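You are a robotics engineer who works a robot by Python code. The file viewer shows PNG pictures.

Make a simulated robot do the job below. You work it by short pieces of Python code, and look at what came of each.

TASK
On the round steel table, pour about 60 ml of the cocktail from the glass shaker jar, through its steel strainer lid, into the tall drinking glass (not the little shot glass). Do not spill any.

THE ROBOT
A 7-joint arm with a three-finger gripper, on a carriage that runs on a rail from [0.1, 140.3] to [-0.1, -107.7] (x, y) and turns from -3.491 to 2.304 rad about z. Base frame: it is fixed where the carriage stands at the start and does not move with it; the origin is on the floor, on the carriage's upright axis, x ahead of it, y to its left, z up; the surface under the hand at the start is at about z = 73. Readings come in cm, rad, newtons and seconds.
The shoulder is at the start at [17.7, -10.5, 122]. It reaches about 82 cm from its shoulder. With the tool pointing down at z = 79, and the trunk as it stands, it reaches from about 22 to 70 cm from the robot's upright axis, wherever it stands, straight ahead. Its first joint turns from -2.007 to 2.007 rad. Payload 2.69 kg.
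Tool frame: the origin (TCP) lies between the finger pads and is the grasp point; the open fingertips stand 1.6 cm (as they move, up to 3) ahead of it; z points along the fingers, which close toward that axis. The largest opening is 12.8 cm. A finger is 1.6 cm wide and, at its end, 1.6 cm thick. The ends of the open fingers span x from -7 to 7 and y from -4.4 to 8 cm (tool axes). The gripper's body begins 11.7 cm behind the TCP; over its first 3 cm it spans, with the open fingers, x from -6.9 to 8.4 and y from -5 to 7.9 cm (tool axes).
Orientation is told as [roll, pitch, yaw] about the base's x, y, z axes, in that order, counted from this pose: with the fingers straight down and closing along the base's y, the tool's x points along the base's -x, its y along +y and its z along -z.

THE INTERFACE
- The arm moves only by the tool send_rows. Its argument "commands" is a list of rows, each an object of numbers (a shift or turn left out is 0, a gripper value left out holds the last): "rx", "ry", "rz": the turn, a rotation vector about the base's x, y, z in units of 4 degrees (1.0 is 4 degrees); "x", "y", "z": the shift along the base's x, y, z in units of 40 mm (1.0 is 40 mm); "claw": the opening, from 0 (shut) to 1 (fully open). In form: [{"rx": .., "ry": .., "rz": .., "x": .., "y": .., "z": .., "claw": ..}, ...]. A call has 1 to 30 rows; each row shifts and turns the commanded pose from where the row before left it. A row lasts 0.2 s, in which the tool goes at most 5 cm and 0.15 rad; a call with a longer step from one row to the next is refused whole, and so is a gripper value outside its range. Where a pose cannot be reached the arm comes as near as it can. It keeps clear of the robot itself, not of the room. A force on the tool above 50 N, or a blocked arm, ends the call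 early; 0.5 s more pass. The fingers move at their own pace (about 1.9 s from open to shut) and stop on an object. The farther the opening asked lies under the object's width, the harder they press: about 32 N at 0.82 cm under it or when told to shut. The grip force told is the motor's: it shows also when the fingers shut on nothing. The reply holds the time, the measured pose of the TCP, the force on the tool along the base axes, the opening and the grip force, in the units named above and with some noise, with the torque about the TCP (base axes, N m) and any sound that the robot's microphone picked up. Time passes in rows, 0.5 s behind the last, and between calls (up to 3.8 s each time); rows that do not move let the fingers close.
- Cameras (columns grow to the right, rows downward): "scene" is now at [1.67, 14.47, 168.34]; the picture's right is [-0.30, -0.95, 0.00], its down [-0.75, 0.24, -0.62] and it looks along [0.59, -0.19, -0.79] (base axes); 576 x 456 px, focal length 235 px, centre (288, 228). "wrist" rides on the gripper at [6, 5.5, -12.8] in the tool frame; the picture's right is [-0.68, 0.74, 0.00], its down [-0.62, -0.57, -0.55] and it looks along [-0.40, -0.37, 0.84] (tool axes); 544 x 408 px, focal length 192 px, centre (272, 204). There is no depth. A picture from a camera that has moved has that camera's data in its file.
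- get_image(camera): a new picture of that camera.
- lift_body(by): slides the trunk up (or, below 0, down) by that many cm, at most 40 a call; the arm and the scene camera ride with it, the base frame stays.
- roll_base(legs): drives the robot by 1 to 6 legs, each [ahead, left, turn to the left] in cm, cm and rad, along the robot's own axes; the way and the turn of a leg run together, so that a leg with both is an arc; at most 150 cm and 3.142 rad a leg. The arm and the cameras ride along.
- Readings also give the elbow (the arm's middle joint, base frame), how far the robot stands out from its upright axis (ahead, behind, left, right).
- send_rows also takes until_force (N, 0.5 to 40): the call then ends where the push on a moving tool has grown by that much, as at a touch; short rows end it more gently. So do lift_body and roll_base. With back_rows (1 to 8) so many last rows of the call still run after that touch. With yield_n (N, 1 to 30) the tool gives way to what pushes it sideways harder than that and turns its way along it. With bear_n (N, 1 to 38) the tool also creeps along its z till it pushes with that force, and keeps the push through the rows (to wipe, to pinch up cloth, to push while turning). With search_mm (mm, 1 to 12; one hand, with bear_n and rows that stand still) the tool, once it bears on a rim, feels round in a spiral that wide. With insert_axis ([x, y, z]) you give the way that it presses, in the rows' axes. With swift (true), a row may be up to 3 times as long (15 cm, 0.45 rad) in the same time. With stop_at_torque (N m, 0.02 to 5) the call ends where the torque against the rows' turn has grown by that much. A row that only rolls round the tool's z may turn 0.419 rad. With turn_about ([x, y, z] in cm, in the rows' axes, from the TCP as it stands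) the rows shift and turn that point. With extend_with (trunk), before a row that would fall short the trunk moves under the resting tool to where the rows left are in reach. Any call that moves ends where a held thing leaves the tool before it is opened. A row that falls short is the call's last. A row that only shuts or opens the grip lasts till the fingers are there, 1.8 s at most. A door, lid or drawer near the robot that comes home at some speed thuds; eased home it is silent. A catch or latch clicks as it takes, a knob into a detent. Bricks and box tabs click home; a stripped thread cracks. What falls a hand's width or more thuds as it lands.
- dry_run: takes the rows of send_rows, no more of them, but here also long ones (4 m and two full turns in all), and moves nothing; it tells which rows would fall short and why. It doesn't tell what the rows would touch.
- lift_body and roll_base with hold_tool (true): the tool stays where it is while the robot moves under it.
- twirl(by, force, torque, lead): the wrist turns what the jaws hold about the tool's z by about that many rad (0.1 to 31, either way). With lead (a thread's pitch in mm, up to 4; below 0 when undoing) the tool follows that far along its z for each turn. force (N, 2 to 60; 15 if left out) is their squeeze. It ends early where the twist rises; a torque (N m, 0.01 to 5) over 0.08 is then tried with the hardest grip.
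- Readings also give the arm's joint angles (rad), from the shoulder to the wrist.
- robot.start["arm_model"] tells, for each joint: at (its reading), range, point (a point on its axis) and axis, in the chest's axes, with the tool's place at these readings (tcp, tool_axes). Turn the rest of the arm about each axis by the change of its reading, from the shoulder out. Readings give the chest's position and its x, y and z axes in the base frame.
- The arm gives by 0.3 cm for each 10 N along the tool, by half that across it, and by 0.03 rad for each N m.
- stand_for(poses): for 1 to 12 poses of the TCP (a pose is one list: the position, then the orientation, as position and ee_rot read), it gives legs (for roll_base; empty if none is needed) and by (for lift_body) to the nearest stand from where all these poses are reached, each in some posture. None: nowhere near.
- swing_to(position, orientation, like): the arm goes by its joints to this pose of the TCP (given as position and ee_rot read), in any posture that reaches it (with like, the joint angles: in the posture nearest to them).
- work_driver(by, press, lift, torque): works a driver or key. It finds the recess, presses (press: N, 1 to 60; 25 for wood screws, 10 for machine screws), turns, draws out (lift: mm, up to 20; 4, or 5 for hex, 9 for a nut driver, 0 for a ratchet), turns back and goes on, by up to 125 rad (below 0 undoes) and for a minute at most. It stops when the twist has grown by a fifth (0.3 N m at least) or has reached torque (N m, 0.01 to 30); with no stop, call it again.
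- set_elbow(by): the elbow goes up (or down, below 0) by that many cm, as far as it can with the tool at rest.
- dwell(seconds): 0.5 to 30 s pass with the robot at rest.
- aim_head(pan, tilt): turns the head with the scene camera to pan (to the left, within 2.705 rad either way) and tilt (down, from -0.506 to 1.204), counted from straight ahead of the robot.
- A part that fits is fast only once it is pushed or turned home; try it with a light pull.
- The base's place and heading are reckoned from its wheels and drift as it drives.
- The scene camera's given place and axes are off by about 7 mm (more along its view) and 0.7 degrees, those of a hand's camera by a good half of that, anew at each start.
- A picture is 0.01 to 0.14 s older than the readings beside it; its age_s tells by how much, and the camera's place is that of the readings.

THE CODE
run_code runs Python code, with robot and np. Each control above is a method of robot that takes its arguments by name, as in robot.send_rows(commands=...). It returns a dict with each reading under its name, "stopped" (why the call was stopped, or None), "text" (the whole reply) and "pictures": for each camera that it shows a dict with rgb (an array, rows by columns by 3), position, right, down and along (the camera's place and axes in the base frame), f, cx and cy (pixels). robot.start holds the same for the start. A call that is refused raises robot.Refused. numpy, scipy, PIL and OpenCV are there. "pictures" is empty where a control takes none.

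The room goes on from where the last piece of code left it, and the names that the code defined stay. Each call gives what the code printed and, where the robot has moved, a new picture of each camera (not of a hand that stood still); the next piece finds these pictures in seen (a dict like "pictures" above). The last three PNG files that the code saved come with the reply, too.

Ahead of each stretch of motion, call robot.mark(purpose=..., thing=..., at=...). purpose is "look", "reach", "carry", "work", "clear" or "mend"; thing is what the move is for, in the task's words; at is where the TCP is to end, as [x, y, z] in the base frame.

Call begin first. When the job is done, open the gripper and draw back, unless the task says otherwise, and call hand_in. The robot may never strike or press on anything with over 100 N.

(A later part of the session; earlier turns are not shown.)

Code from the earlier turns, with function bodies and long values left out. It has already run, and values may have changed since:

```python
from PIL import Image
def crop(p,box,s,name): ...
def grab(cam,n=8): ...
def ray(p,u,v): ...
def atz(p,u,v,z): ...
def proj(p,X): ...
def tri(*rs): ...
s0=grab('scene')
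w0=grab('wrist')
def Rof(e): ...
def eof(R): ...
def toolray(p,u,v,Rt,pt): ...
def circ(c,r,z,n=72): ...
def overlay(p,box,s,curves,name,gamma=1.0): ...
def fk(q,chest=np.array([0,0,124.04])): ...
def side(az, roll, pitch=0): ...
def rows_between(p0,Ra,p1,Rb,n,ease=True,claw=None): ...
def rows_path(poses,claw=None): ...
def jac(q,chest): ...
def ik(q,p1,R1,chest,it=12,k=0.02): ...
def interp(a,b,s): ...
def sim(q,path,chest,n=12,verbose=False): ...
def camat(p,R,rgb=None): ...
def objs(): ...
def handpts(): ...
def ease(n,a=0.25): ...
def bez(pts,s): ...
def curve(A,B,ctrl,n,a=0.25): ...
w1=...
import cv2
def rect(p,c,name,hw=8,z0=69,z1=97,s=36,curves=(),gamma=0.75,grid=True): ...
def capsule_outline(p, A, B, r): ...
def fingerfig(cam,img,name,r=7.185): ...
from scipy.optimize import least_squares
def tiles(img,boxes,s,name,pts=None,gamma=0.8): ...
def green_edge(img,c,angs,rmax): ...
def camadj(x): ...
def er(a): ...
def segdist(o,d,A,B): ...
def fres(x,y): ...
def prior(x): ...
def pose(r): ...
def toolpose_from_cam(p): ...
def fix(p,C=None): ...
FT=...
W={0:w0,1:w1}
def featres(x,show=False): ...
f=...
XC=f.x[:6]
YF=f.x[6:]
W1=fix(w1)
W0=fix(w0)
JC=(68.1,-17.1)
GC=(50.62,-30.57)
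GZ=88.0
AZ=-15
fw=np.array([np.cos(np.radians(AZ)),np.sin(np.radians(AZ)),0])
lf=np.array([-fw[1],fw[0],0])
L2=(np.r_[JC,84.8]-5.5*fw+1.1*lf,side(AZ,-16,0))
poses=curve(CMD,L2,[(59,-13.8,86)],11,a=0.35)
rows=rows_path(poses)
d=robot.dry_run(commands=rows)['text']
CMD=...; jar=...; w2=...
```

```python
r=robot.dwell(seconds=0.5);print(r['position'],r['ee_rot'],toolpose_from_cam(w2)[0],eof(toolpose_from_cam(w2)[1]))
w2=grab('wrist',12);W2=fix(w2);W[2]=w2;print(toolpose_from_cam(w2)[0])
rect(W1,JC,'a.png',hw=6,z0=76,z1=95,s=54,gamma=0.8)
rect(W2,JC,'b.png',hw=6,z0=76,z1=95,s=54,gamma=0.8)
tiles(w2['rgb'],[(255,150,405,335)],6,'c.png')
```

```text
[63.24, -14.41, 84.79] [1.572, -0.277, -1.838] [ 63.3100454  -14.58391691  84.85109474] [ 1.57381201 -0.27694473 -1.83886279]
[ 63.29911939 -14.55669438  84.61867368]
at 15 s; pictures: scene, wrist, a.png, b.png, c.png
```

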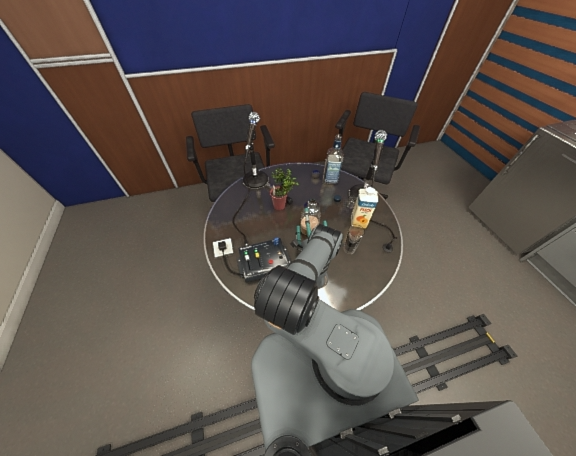

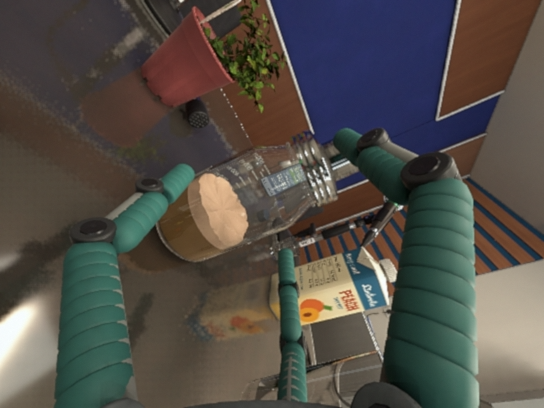

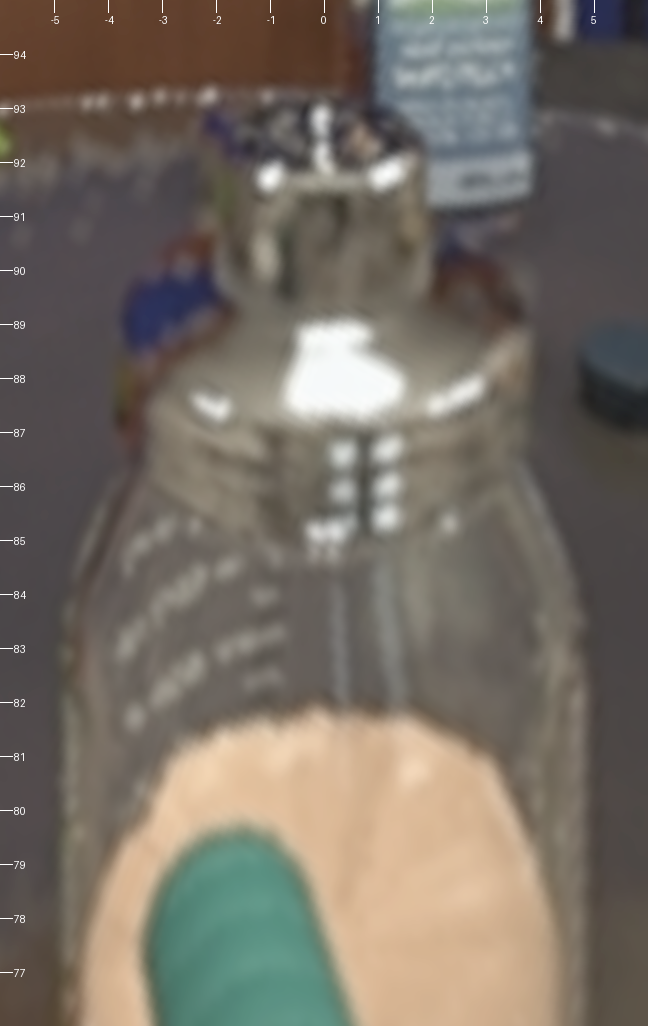

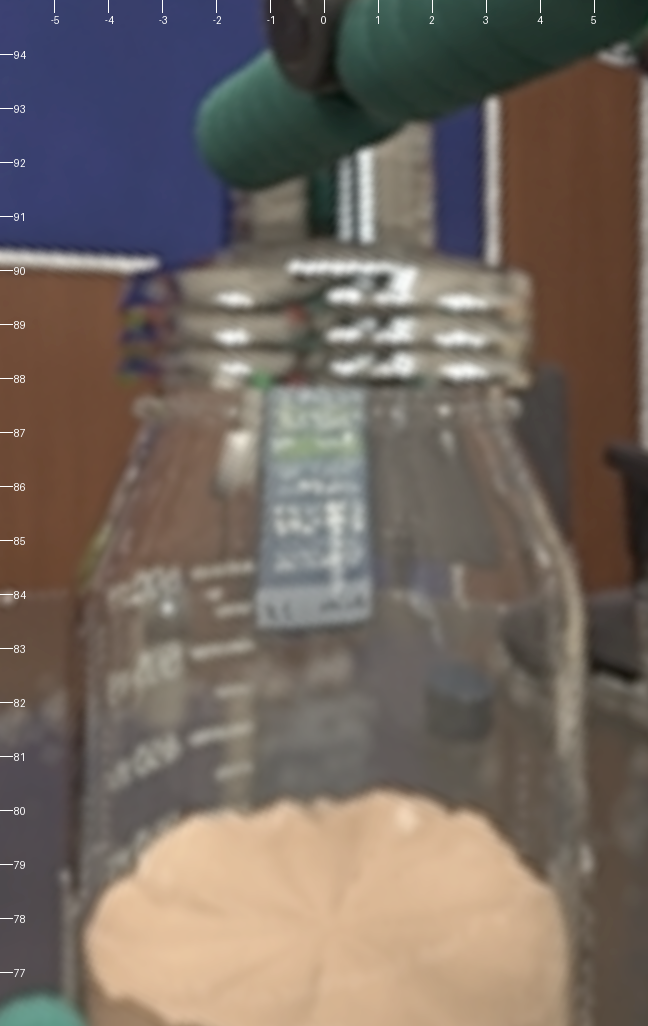

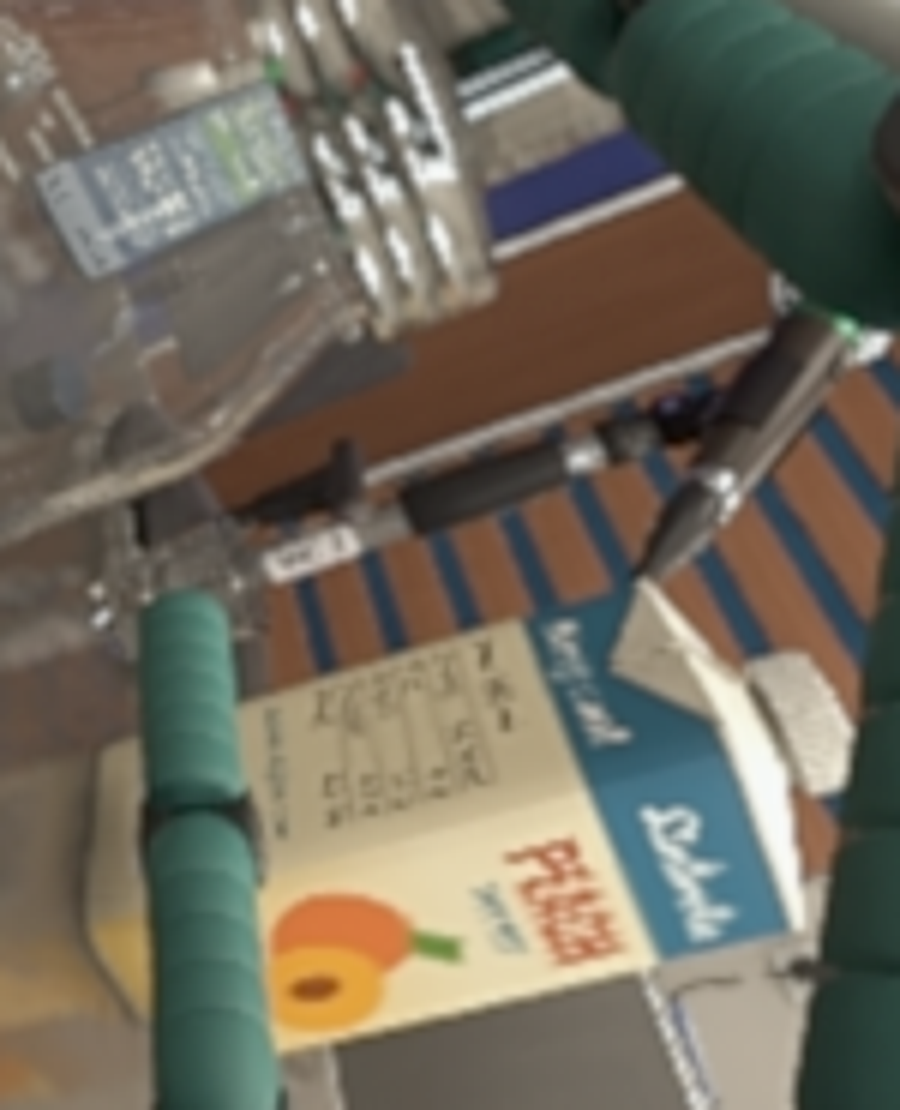

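```python
for i in range(3):
    p=robot.get_image(camera='wrist')['pictures']['wrist'];print(toolpose_from_cam(p)[0].round(2))
for i in range(8):
    r=robot.dwell(seconds=0.5 if i<4 else 15);p=robot.get_image(camera='wrist')['pictures']['wrist'];t,R=toolpose_from_cam(p)
    print(r['time_s'],r['position'],r['ee_rot'],t.round(2),eof(R).round(4),r['mean force'],r['robot x, y, heading'],r['chest position'])
```

```text
[ 63.3  -14.56  84.62]
[ 63.3  -14.56  84.62]
[ 63.3  -14.56  84.62]
15.4 [63.35, -14.46, 84.77] [1.572, -0.277, -1.838] [ 63.3  -14.57  84.63] [ 1.5701 -0.2758 -1.8387] [0.06, -0.1, 0.25] [-0.03, 0.26, -0.003] [0.02, 0.01, 121.78]
15.9 [63.35, -14.46, 84.77] [1.572, -0.277, -1.838] [ 63.3  -14.57  84.62] [ 1.5701 -0.2758 -1.8387] [-0.15, -0.35, 0.03] [-0.03, 0.26, -0.003] [0.02, 0.01, 121.78]
16.4 [63.34, -14.46, 84.77] [1.572, -0.277, -1.838] [ 63.3  -14.57  84.62] [ 1.5702 -0.2757 -1.8387] [-0.07, -0.11, 0.22] [-0.03, 0.26, -0.003] [0.02, 0.01, 121.78]
17.0 [63.34, -14.46, 84.77] [1.572, -0.277, -1.838] [ 63.3  -14.56  84.62] [ 1.5702 -0.2757 -1.8387] [0.0, 0.47, -0.09] [-0.03, 0.26, -0.003] [0.02, 0.01, 121.78]
32.0 [63.34, -14.46, 84.77] [1.572, -0.277, -1.838] [ 63.3  -14.56  84.62] [ 1.5702 -0.2757 -1.8387] [0.02, -0.02, -0.02] [-0.03, 0.26, -0.003] [0.02, 0.01, 121.78]
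47.0 [63.35, -14.46, 84.77] [1.572, -0.277, -1.838] [ 63.3  -14.57  84.62] [ 1.5702 -0.2757 -1.8387] [-0.02, 0.04, -0.09] [-0.03, 0.26, -0.003] [0.02, 0.01, 121.78]
62.0 [63.34, -14.46, 84.77] [1.572, -0.277, -1.838] [ 63.3  -14.56  84.62] [ 1.5702 -0.2757 -1.8387] [-0.13, 0.03, -0.01] [-0.03, 0.26, -0.003] [0.02, 0.01, 121.78]
77.0 [63.34, -14.46, 84.77] [1.572, -0.277, -1.838] [ 63.3  -14.57  84.62] [ 1.5701 -0.2758 -1.8387] [0.0, 0.03, 0.03] [-0.03, 0.26, -0.003] [0.02, 0.01, 121.78]
at 77 s; pictures: scene, wrist
```

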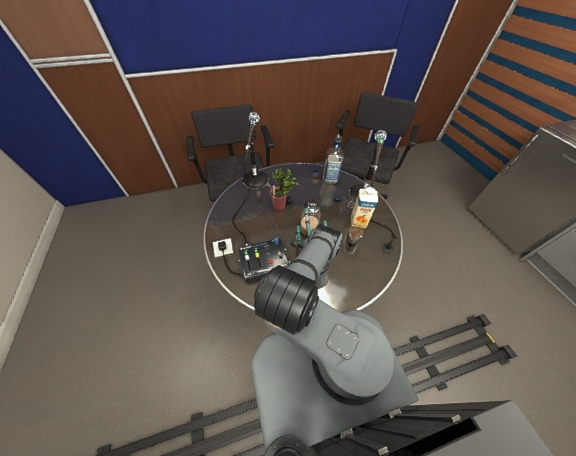

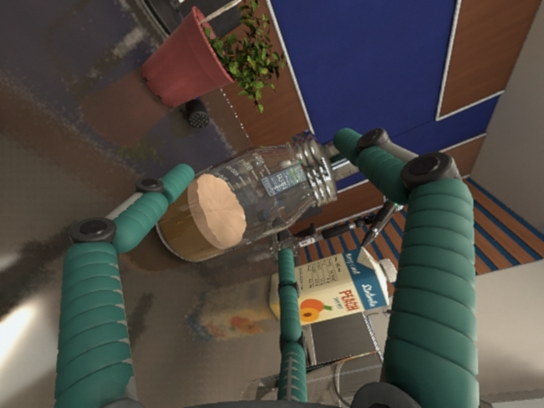

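```python
def rectpt(p,c,x,y,hw,z1,s):
    o=np.array(p['position']);d=np.r_[np.array(c[:2])-o[:2],0];d/=np.linalg.norm(d);h=np.array([d[1],-d[0],0])
    X=np.r_[c[:2],0]+(x/s-hw)*h+[0,0,z1-y/s];v=X-o;return o,v/np.linalg.norm(v)
a1=lambda x,y:rectpt(W1,JC,x,y,6,95,54);a2=lambda x,y:rectpt(W2,JC,x,y,6,95,54)
for n,(u,v) in dict(t400r=((285,632),(255,728)),t400l=((218,649),(192,738)),t350=((263,680),(234,770)),t450=((263,596),(233,690)),foamc=((333,943),(325,935))).items():
    X,e=tri(a1(*u),a2(*v));print(n,X.round(2),np.round(e,2),np.linalg.norm(X[:2]-JC).round(2))
print('pit',tri(ray(W0,301.5,207.4),ray(W2,255+315/6,150+988/6)),tri(ray(W1,265.5,272.8),ray(W2,255+315/6,150+988/6)))
w2b=grab('wrist',12);W2b=fix(w2b)
def fingers(p,R,r=7.185,zs=(0.8,-2)):
    return [np.array([p+R@(er(a)[0]*r+[0,0,z]) for z in zs]) for a in (90,210,-30)]
def jarfit(J,Rr):
    k=Rr/4.75
    return [(circ(J,a*k,z),'red') for a,z in [(4.4,73.05),(4.75,74),(4.45,77.2),(4.75,83.7),(3.8,87.85),(3.8,89.8),(1.95,90.5),(1.95,93.0)]]
J=(67.8,-16.9)
rect(W1,J,'a.png',hw=6,z0=66,z1=95,s=36,curves=jarfit(J,4.65));rect(W2b,J,'b.png',hw=6,z0=66,z1=95,s=36,curves=jarfit(J,4.65),gamma=0.65)
```

```text
t400r [ 71.88 -18.37  80.23] [0.01 0.01] 3.99
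t400l [ 72.15 -16.91  80.28] [0.01 0.01] 4.05
t350 [ 71.87 -17.82  79.44] [0.02 0.02] 3.84
t450 [ 71.98 -17.87  81.13] [0.02 0.02] 3.96
foamc [ 67.98 -17.13  77.69] [0.09 0.09] 0.13
pit (array([ 61.1097162 , -42.03995503,  78.40394218]), [0.014049915501022693, 0.014049915501001665]) (array([ 61.13615354, -42.22329457,  78.35223059]), [0.027169918338329237, 0.027169918338340312])
at 77 s; pictures: a.png, b.png
```

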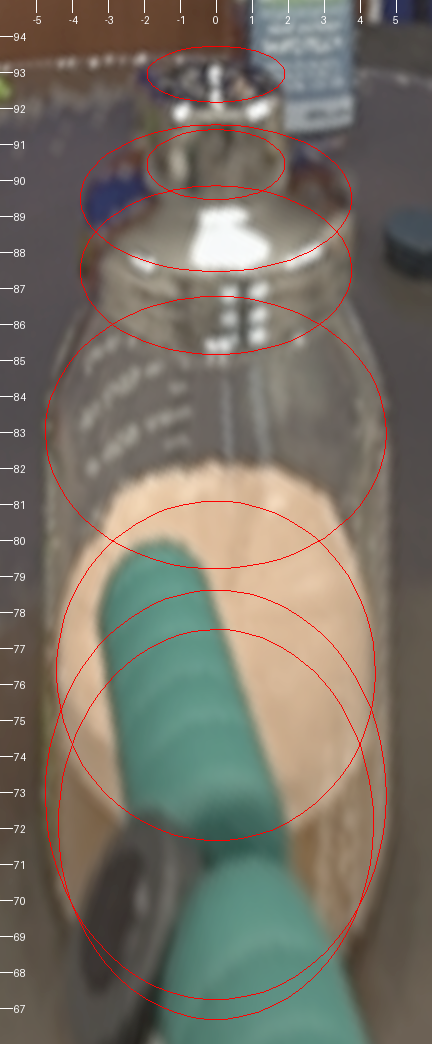

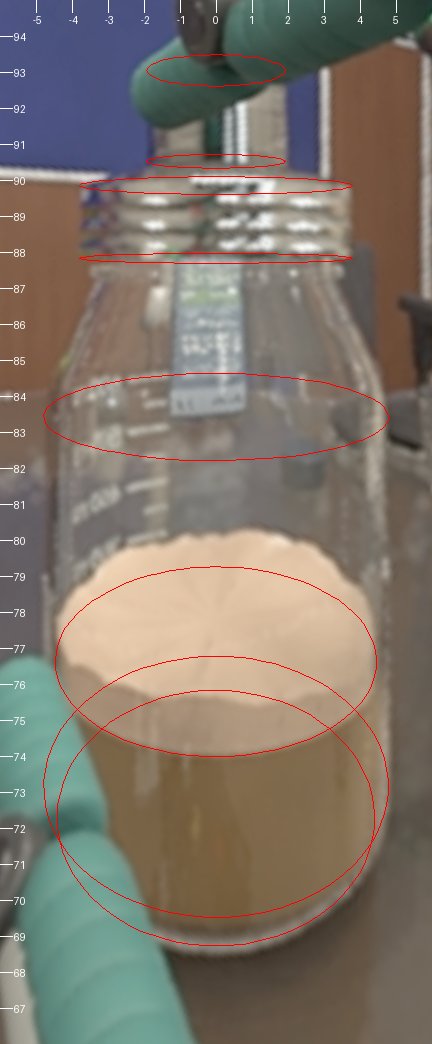

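```python
JC=(67.82,-16.94)
tc,Rc=toolpose_from_cam(w2b)
fw=Rc[:,2].copy();fw[2]=0;fw/=np.linalg.norm(fw);lf=np.array([-fw[1],fw[0],0])
tgt=np.r_[JC,85.0]+1.0*lf+0.2*fw
dl=tgt-tc;print(dl,dl@fw,dl@lf)
G=(CMD[0]+dl,CMD[1])
mid=CMD[0]+(dl@lf)*lf+[0,0,dl[2]]+0.25*(dl@fw)*fw
rows=rows_path(curve(CMD,G,[mid],10,a=0.35))+[{}]*0
robot.mark(purpose='reach',thing='glass shaker jar',at=G[0].round(1).tolist())
r=robot.send_rows(commands=rows,until_force=5);print(r['text']);CMD=G
r=robot.dwell(seconds=0.5)
w3=grab('wrist');W3=fix(w3);t3,R3=toolpose_from_cam(w3);print(t3,tgt,eof(R3),(t3-tgt)@lf)
rect(W3,JC,'a.png',hw=8,z0=68,z1=96,s=36,curves=jarfit(JC,4.67),gamma=0.65)
```

```text
[ 4.97748544 -1.46363754  0.38277202] 5.187384215004805 -0.0929577878927976
time_s: 79.9
position: [68.22, -15.98, 85.26]
ee_rot: [1.574, -0.277, -1.838]
wrist_force: [-0.4, 0.3, -0.7]
moment: [-0.01, 0.01, 0.05]
finger_gap: 12.77
finger_force: 0.1
joint angles: [-0.548, 1.206, 1.922, 1.295, 2.08, 2.014, -2.545]
elbow: [39.99, -7.55, 108.95]
joints allow a turn about the tool's z of: [5.76, -1.222]
trunk travel left (down, up): [-83.5, 15.5]
robot x, y, heading: [-0.03, 0.26, -0.003]
stands out: [71.4, 21.9, 161.3, 128.7]
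chest position: [0.01, 0.02, 121.78]
chest axes: [[1.0, 0.0, 0.0001], [0.0, 1.0, -0.0001], [-0.0001, 0.0001, 1.0]]
head pan, tilt: [-0.305, 0.904]
[ 68.08622827 -16.08471179  85.09498355] [ 68.27773001 -16.02869147  85.        ] [ 1.56940498 -0.27533083 -1.8377108 ] -0.10474316359959027
at 80 s; pictures: scene, wrist, a.png
```

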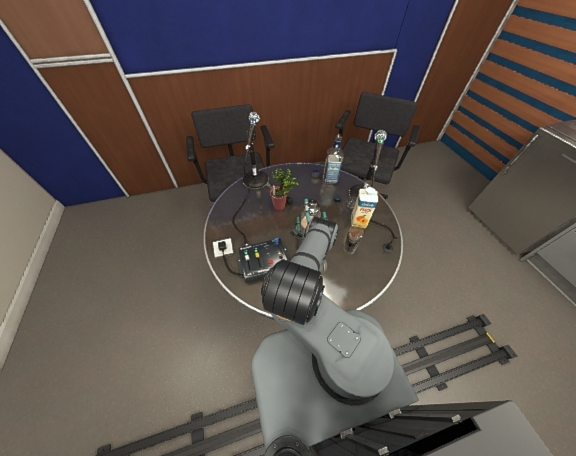

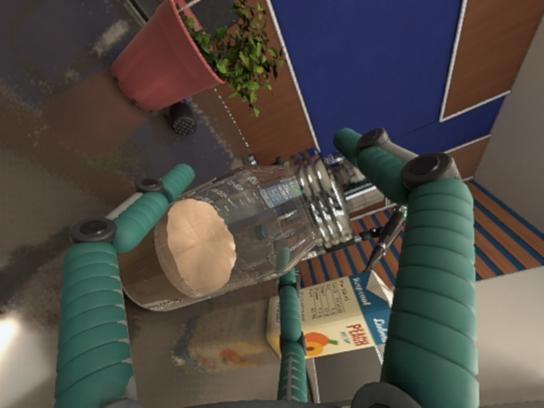

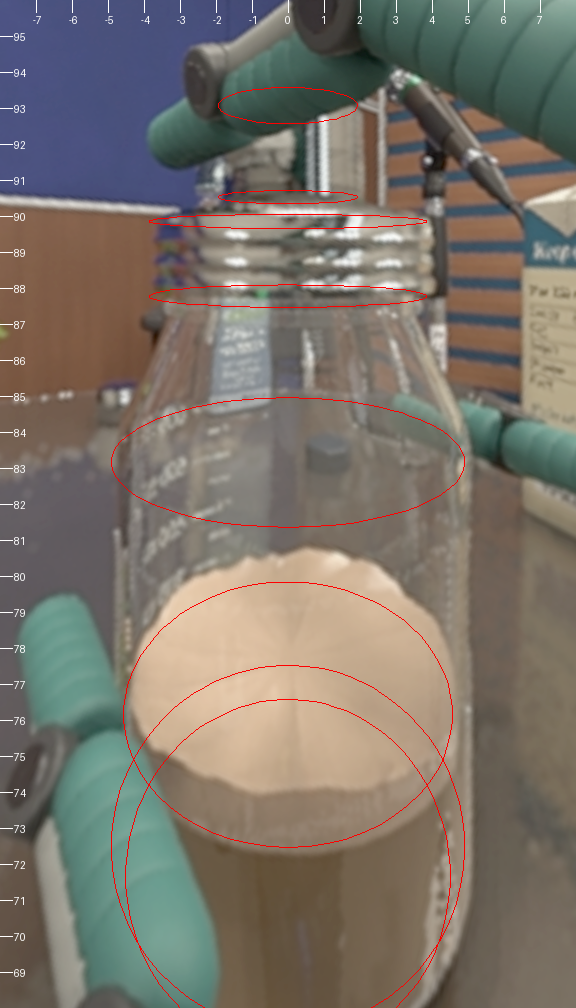

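```python
robot.mark(purpose='reach',thing='glass shaker jar',at=G[0].round(1).tolist())
r=robot.send_rows(commands=[{'claw':0.94},{'claw':0.88},{'claw':0.78},{},{}]);print(r['text'])
w4=grab('wrist');W4=fix(w4);t4,R4=toolpose_from_cam(w4);print(t4,eof(R4))
rect(W4,JC,'a.png',hw=8,z0=68,z1=96,s=36,curves=jarfit(JC,4.67),gamma=0.65)
```

```text
time_s: 86.7
position: [68.19, -15.97, 85.26]
ee_rot: [1.571, -0.283, -1.835]
wrist_force: [0.3, -1.0, 1.7]
mean force: [-0.07, -0.44, 0.98]
moment: [-0.06, 0.05, 0.05]
finger_gap: 10.93
finger_force: 29.4
joint angles: [-0.548, 1.208, 1.922, 1.295, 2.077, 2.012, -2.552]
elbow: [39.99, -7.55, 108.95]
joints allow a turn about the tool's z of: [5.76, -1.222]
trunk travel left (down, up): [-83.5, 15.5]
robot x, y, heading: [-0.03, 0.26, -0.003]
stands out: [71.7, 21.9, 161.3, 128.7]
chest position: [0.01, -0.0, 121.78]
chest axes: [[1.0, 0.0, 0.0001], [0.0, 1.0, 0.0001], [-0.0001, -0.0001, 1.0]]
head pan, tilt: [-0.305, 0.904]
[ 68.19451128 -16.08492343  85.18680722] [ 1.57170121 -0.28270193 -1.83761033]
at 88 s; pictures: scene, wrist, a.png
```

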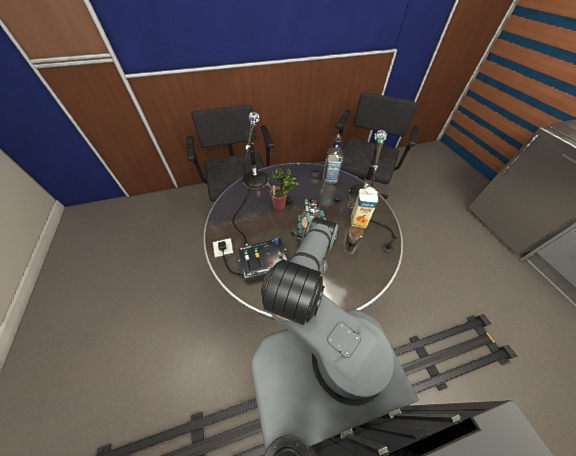

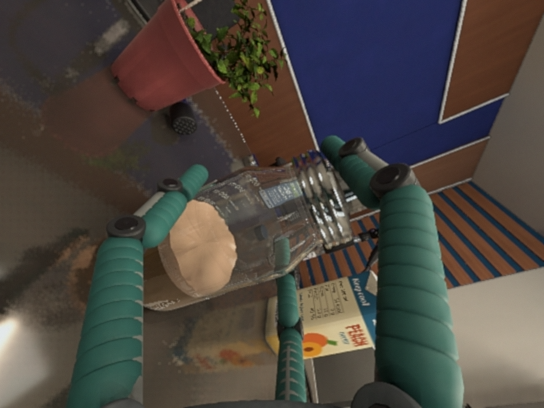

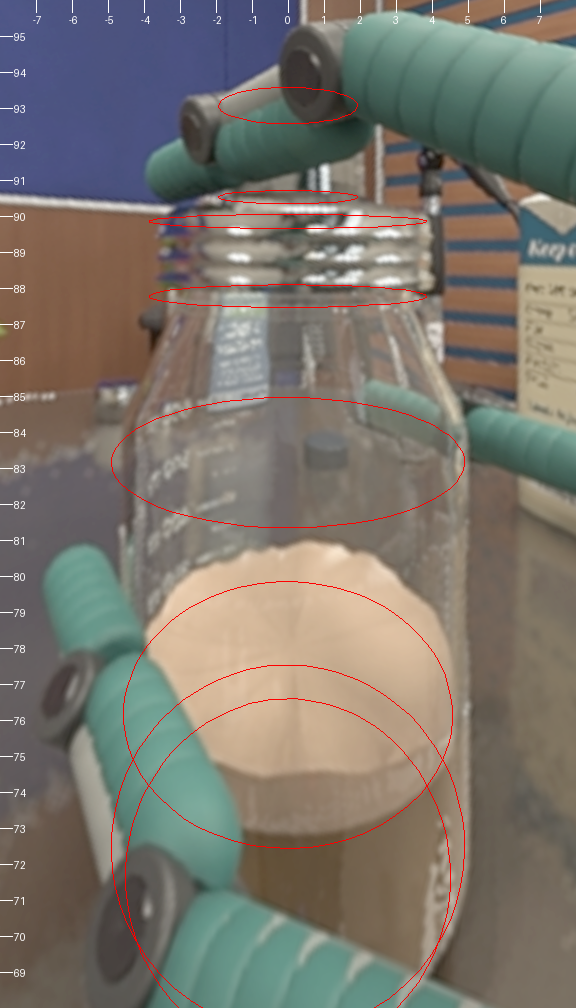

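```python
JC=(67.62,-16.86)
Jb=R4.T@(np.r_[JC,73.1]-t4);Ja=R4.T@np.array([0,0,1.]);print(Jb,Ja)
U=(G[0]+[0,0,3.5],G[1])
robot.mark(purpose='carry',thing='glass shaker jar',at=U[0].round(1).tolist())
r=robot.send_rows(commands=rows_path(curve(CMD,U,[],6,a=0.5)));print(r['text']);CMD=U
r=robot.dwell(seconds=5);print(r['mean force'],r['moment'],r['finger_gap'],r['position'],r['ee_rot'])
w5=grab('wrist');t5,R5=toolpose_from_cam(w5);print(t5,eof(R5))
def jarcurves(t,R,prof=None,col='red'):
    prof=prof or [(4.3,0.05),(4.62,1),(4.62,10.7),(3.72,14.85),(3.72,16.8),(1.9,17.5),(1.9,19.7)]
    e1=np.cross(Ja,[0,0,1.]);e1/=np.linalg.norm(e1);e2=np.cross(Ja,e1);a=np.linspace(0,2*np.pi,72)[:,None]
    return [(t+(Jb+Ja*h+rr*(np.cos(a)*e1+np.sin(a)*e2))@R.T,col) for rr,h in prof]
overlay(fix(w4),(110,120,400,330),4,jarcurves(t4,R4),'a.png',0.7);overlay(fix(w5),(110,120,400,330),4,jarcurves(t5,R5),'b.png',0.7)
```

```text
[  2.50819519 -11.85751541  -0.36055612] [-2.78951339e-01  9.60304845e-01  8.68960214e-04]
time_s: 90.0
position: [68.28, -16.13, 88.52]
ee_rot: [1.571, -0.278, -1.837]
wrist_force: [-0.2, 0.6, -6.4]
moment: [0.06, -0.03, 0.03]
finger_gap: 10.97
finger_force: 29.3
joint angles: [-0.616, 1.285, 1.792, 1.445, 2.053, 2.042, -2.571]
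elbow: [40.09, -7.91, 112.02]
joints allow a turn about the tool's z of: [5.934, -1.222]
trunk travel left (down, up): [-83.5, 15.5]
robot x, y, heading: [-0.03, 0.26, -0.003]
stands out: [71.8, 21.9, 161.3, 128.7]
chest position: [0.16, -0.06, 121.96]
chest axes: [[1.0, 0.0, -0.0009], [0.0, 1.0, 0.0003], [0.0009, -0.0003, 1.0]]
head pan, tilt: [-0.305, 0.904]
[0.05, 0.02, -6.81] [0.05, -0.06, -0.01] 10.92 [68.28, -16.1, 88.5] [1.571, -0.278, -1.837]
[ 68.25885102 -16.0954976   88.442441  ] [ 1.57299219 -0.27852844 -1.83738104]
at 97 s; pictures: scene, wrist, a.png, b.png
```

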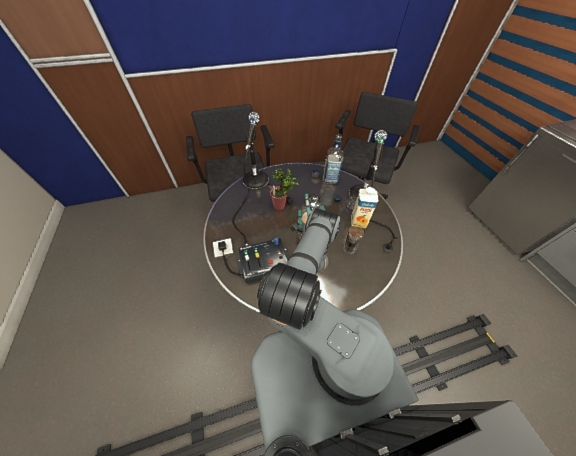

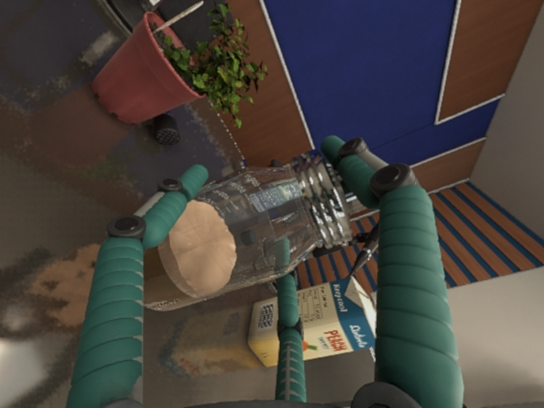

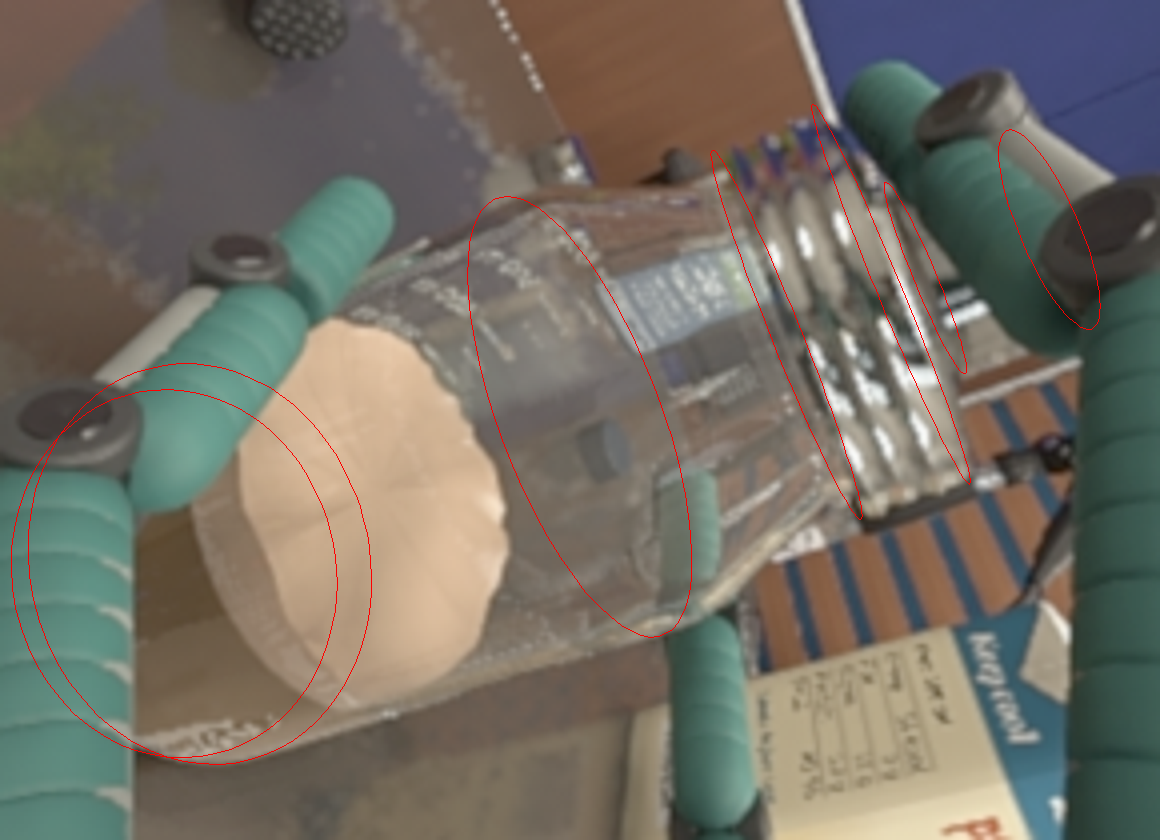

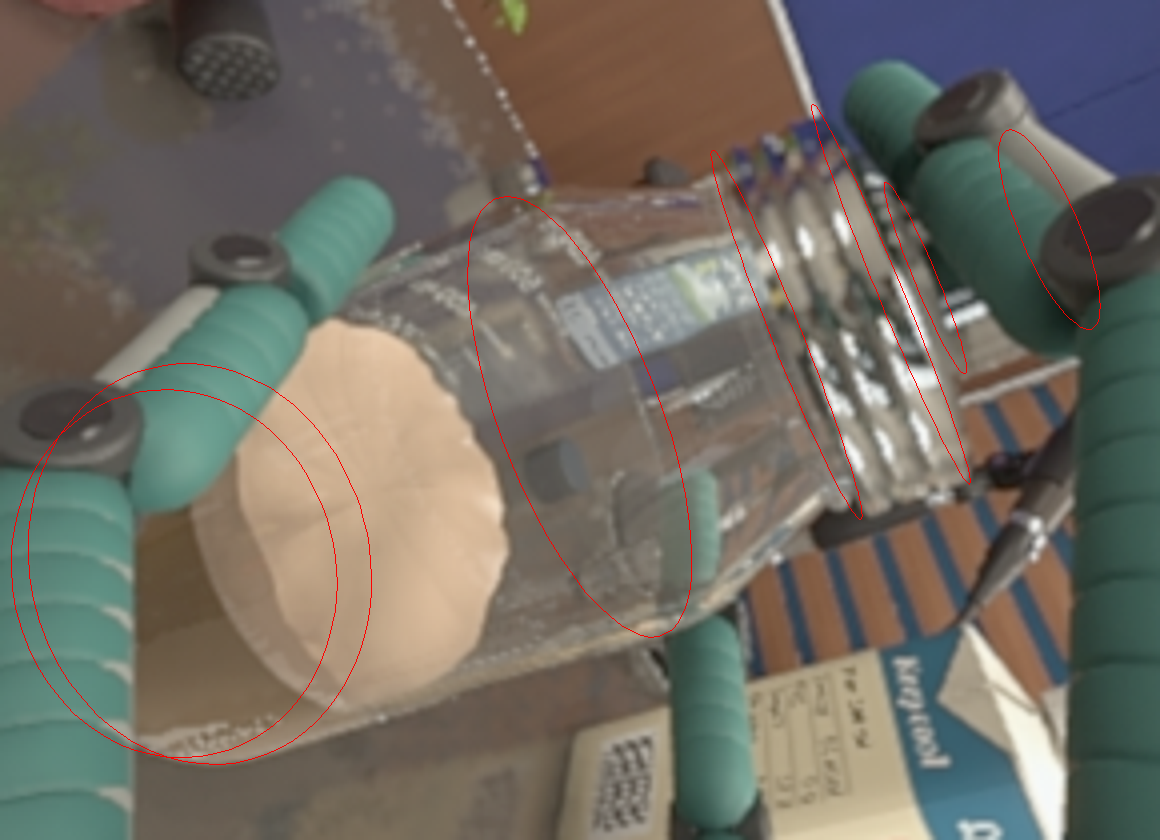

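```python
def weigh(n=2,T=30):
    F=[robot.dwell(seconds=T)['mean force'] for _ in range(n)];print(F);return np.mean(F,0)
Fup=weigh(2);print(Fup)
w5b=grab('wrist')
def shift(a,b,box):
    x0,y0,x1,y1=box;A=cv2.cvtColor(a['rgb'],cv2.COLOR_RGB2GRAY).astype(np.float32);B=cv2.cvtColor(b['rgb'],cv2.COLOR_RGB2GRAY).astype(np.float32)
    M=np.eye(2,3,dtype=np.float32);cc,M=cv2.findTransformECC(A[y0:y1,x0:x1],B[y0:y1,x0:x1],M,cv2.MOTION_TRANSLATION,(3,100,1e-5),None,1);return M[:,2].round(2),round(cc,3)
print('creep px',shift(w5,w5b,(300,165,345,240)),shift(w4,w5b,(300,165,345,240)))
# jar frame: Ja axis, Jd = pouring side
Jd=np.cross([0,0,1.],Ja);Jd/=np.linalg.norm(Jd);print('pour side in base',R5@Jd)
Jn=np.cross(Ja,Jd)
HT=19.7;RN=1.88
LIP=Jb+Ja*HT+Jd*RN
def Rpour(az,tilt):
    z=np.array([np.cos(np.radians(az)),np.sin(np.radians(az)),0]);d=np.array([z[1],-z[0],0]);up=np.array([0,0,1.]);t=np.radians(tilt)
    a=up*np.cos(t)+d*np.sin(t);dd=d*np.cos(t)-up*np.sin(t)
    return np.c_[a,dd,np.cross(a,dd)]@np.c_[Ja,Jd,Jn].T
prof=np.array([(4.3,0),(4.65,0.7),(4.65,10.8),(4.2,12.4),(3.4,14.2),(3.75,14.8),(3.75,16.85),(1.9,17.5),(1.9,19.7)])
hs=np.r_[np.linspace(0,19.7,80),prof[:,1]];rs=np.interp(hs,prof[:,1],prof[:,0]);aa=np.linspace(0,2*np.pi,48,endpoint=False)
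JP=(Jb+Ja*hs[:,None,None]+rs[:,None,None]*(np.cos(aa)[None,:,None]*Jd+np.sin(aa)[None,:,None]*Jn)).reshape(-1,3)
FP=np.array([er(a)[0]*rr+[0,0,z] for a in(90,210,-30) for z in np.arange(-8,2.5,0.5) for rr in (6.3,7.2)])
def clear(p,R):
    def dist(P):
        rad=np.linalg.norm(P[:,:2]-GC,axis=1)-3.35;dz=P[:,2]-GZ
        return np.min(np.hypot(np.maximum(rad,0),np.maximum(dz,0)))
    A=p+JP@R.T;B=p+FP@R.T
    return dist(A),dist(B)-0.9,A[:,2].min()-73.1
AZP=-50;PD=np.array([np.sin(np.radians(AZP)),-np.cos(np.radians(AZP)),0])
def pourpose(tilt,back=0.5,h=2.7,az=AZP):
    R=Rpour(az,tilt);lip=np.r_[GC,GZ+h]-PD*back;return lip-R@LIP,R
for t in (50,60,70,75,80,85,90,95):
    print(t,[np.round(clear(*pourpose(t,0.5,h)),2)[0] for h in (2.4,2.7,3,3.5,4,4.5,5)],pourpose(t)[0].round(1))
# volume held against tilt
ip=np.array([(4.0,0.5),(4.33,1.0),(4.33,10.7),(3.9,12.3),(3.1,14.2),(3.1,16.7),(1.8,17.4),(1.8,19.7)])
hh=np.arange(0.5,19.7,0.02);ri=np.interp(hh,ip[:,1],ip[:,0])
def held(tilt,rl=1.8,head=0):
    t=np.radians(tilt);x=(rl*np.sin(t)+(hh-19.7)*np.cos(t)-head)/np.sin(t);c=np.clip(x/ri,-1,1)
    return (ri**2*(np.arccos(c)-c*np.sqrt(1-c*c))).sum()*0.02
print([(t,round(held(t))) for t in (70,80,84,86,87,88,89,90,91,92,93,94,96)])
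pp=pourpose(88);cam=camat(*pp,rgb=w5['rgb'])
overlay(cam,(0,0,544,408),2,[(circ(GC,a,z),'yellow') for a,z in[(2.6,73),(2.5,74.5),(2.6,77),(3.33,88)]]+[(np.array([pp[0]+pp[1]@LIP,np.r_[GC,75]]),'red')],'a.png')
```

```text
[[0.03, -0.01, -6.85], [0.02, 0.01, -6.85]]
[ 0.025  0.    -6.85 ]
creep px (array([-0.14, -0.12], dtype=float32), 0.991) (array([-0.06,  0.08], dtype=float32), 0.924)
pour side in base [-0.26284509 -0.96482902 -0.00417294]
50 [np.float64(0.0), np.float64(0.0), np.float64(0.0), np.float64(0.0), np.float64(0.0), np.float64(0.0), np.float64(0.36)] [ 57.1 -25.6  87.9]
60 [np.float64(0.0), np.float64(0.0), np.float64(0.0), np.float64(0.0), np.float64(0.17), np.float64(0.6), np.float64(1.04)] [ 57.3 -25.4  89.3]
70 [np.float64(0.0), np.float64(0.0), np.float64(0.03), np.float64(0.46), np.float64(0.92), np.float64(1.38), np.float64(1.86)] [ 57.4 -25.3  90.7]
75 [np.float64(0.0), np.float64(0.04), np.float64(0.29), np.float64(0.78), np.float64(1.26), np.float64(1.74), np.float64(2.22)] [ 57.4 -25.3  91.4]
80 [np.float64(0.02), np.float64(0.3), np.float64(0.6), np.float64(1.08), np.float64(1.57), np.float64(2.07), np.float64(2.56)] [ 57.3 -25.4  92.1]
85 [np.float64(0.28), np.float64(0.58), np.float64(0.88), np.float64(1.37), np.float64(1.87), np.float64(2.36), np.float64(2.86)] [ 57.2 -25.5  92.8]
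90 [np.float64(0.53), np.float64(0.83), np.float64(1.13), np.float64(1.63), np.float64(2.13), np.float64(2.63), np.float64(3.13)] [ 57.1 -25.6  93.5]
95 [np.float64(0.8), np.float64(1.1), np.float64(1.39), np.float64(1.89), np.float64(2.39), np.float64(2.89), np.float64(3.39)] [ 56.9 -25.8  94.1]
[(70, 686), (80, 450), (84, 344), (86, 291), (87, 266), (88, 241), (89, 216), (90, 192), (91, 168), (92, 146), (93, 124), (94, 103), (96, 66)]
at 161 s; pictures: scene, wrist, a.png
```

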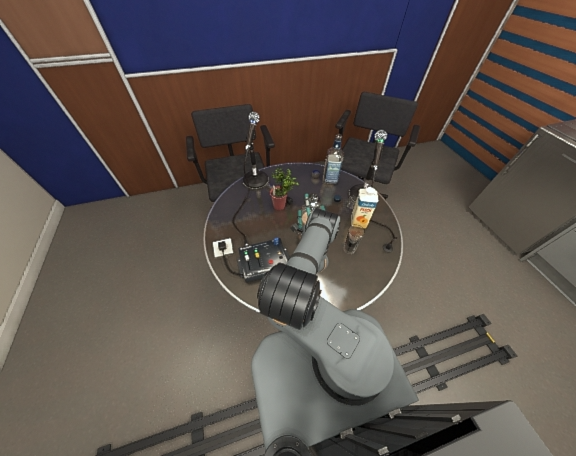

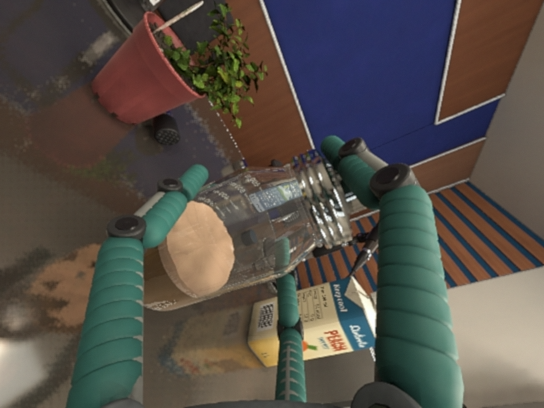

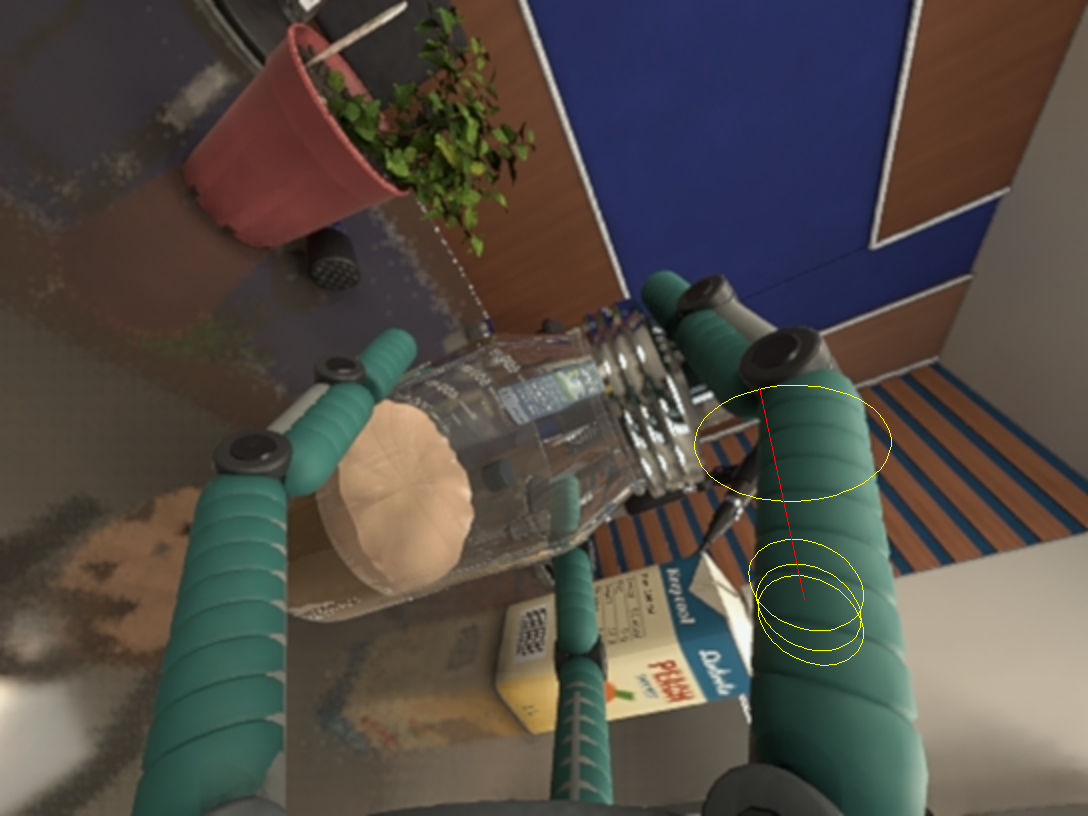

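```python
def Rpour(az,tilt,spin=0):
    z=np.array([np.cos(np.radians(az)),np.sin(np.radians(az)),0]);d=np.array([z[1],-z[0],0]);up=np.array([0,0,1.]);t=np.radians(tilt)
    a=up*np.cos(t)+d*np.sin(t);dd=d*np.cos(t)-up*np.sin(t)
    jd=jdir(spin)
    return np.c_[a,dd,np.cross(a,dd)]@np.c_[Ja,jd,np.cross(Ja,jd)].T
zt=np.array([0,0,1.]);zt=zt-(zt@Ja)*Ja;zt/=np.linalg.norm(zt)
def jdir(spin): return Jd*np.cos(np.radians(spin))+zt*np.sin(np.radians(spin))
def lipT(spin): return Jb+Ja*HT+jdir(spin)*RN
def pourpose(tilt,back=0.5,h=2.7,az=-50,spin=0):
    R=Rpour(az,tilt,spin);pd=np.array([np.sin(np.radians(az)),-np.cos(np.radians(az)),0]);lip=np.r_[GC,GZ+h]-pd*back;return lip-R@lipT(spin),R
sc=grab('scene');qn=np.array(r['joint angles']);chn=np.array(r['chest position'])
ims=[];ims2=[]
for spin in (10,20,30,40):
    pp=pourpose(89,spin=spin);cam=camat(*pp,rgb=w5b['rgb'])
    overlay(cam,(230,120,470,340),2,[(circ(GC,a,z),'yellow') for a,z in[(2.6,73),(2.6,77),(3.33,88)]]+[(np.array([pp[0]+pp[1]@lipT(spin),np.r_[GC,75]]),'red')],'t.png');ims.append(np.array(Image.open('t.png')))
    print(spin,pp[0].round(1),pp[1][:,2].round(2),np.round(clear(*pp),2));q=sim(qn,[U,pp],chn)
    pts=fk(q,chn)[2];arm=np.r_[pts[[2,3,4,5]],[pp[0]-12*pp[1][:,2]]]
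    overlay(sc,(240,150,400,330),3,[(arm,'red'),(np.array([pp[0]+pp[1]@Jb,pp[0]+pp[1]@(Jb+Ja*HT)]),'lime')]+[(circ(x[:2],5.5,x[2]),'cyan') for x in arm],'t.png');ims2.append(np.array(Image.open('t.png')))
Image.fromarray(np.vstack([np.hstack(ims[:2]),np.hstack(ims[2:])])).save('a.png');Image.fromarray(np.vstack([np.hstack(ims2[:2]),np.hstack(ims2[2:])])).save('b.png')
import os;os.remove('t.png')
```

```text
10 [ 57.2 -25.7  93.3] [ 0.63 -0.76 -0.17] [ 0.78  5.31 14.5 ]
[-0.52  1.07  1.48  2.05  2.68  2.21 -0.96] maxstep 0.18 err 0.00 sh [ 20.   8. 122.] el [ 44.  -8. 121.] wr [40. -5. 98.]
20 [ 57.3 -25.8  93.2] [ 0.6  -0.72 -0.34] [ 0.78  5.3  14.5 ]
[-0.47  1.02  1.31  2.18  2.84  1.89 -0.8 ] maxstep 0.18 err 0.00 sh [ 20.   7. 122.] el [ 45.  -8. 126.] wr [ 41.  -6. 103.]
30 [ 57.4 -25.9  93.1] [ 0.55 -0.67 -0.5 ] [ 0.78  4.81 14.5 ]
[-0.41  0.97  1.15  2.25  2.86  1.54 -0.67] maxstep 0.19 err 6.88 sh [ 21.   6. 122.] el [ 44.  -8. 131.] wr [ 42.  -7. 107.]
40 [ 57.4 -26.   92.9] [ 0.48 -0.59 -0.64] [ 0.78  4.23 14.5 ]
[-0.41  0.99  1.    2.24  2.86  1.13 -0.58] maxstep 0.19 err 14.42 sh [ 21.   6. 122.] el [ 42.  -8. 135.] wr [ 43.  -9. 111.]
at 164 s; pictures: a.png, b.png
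```

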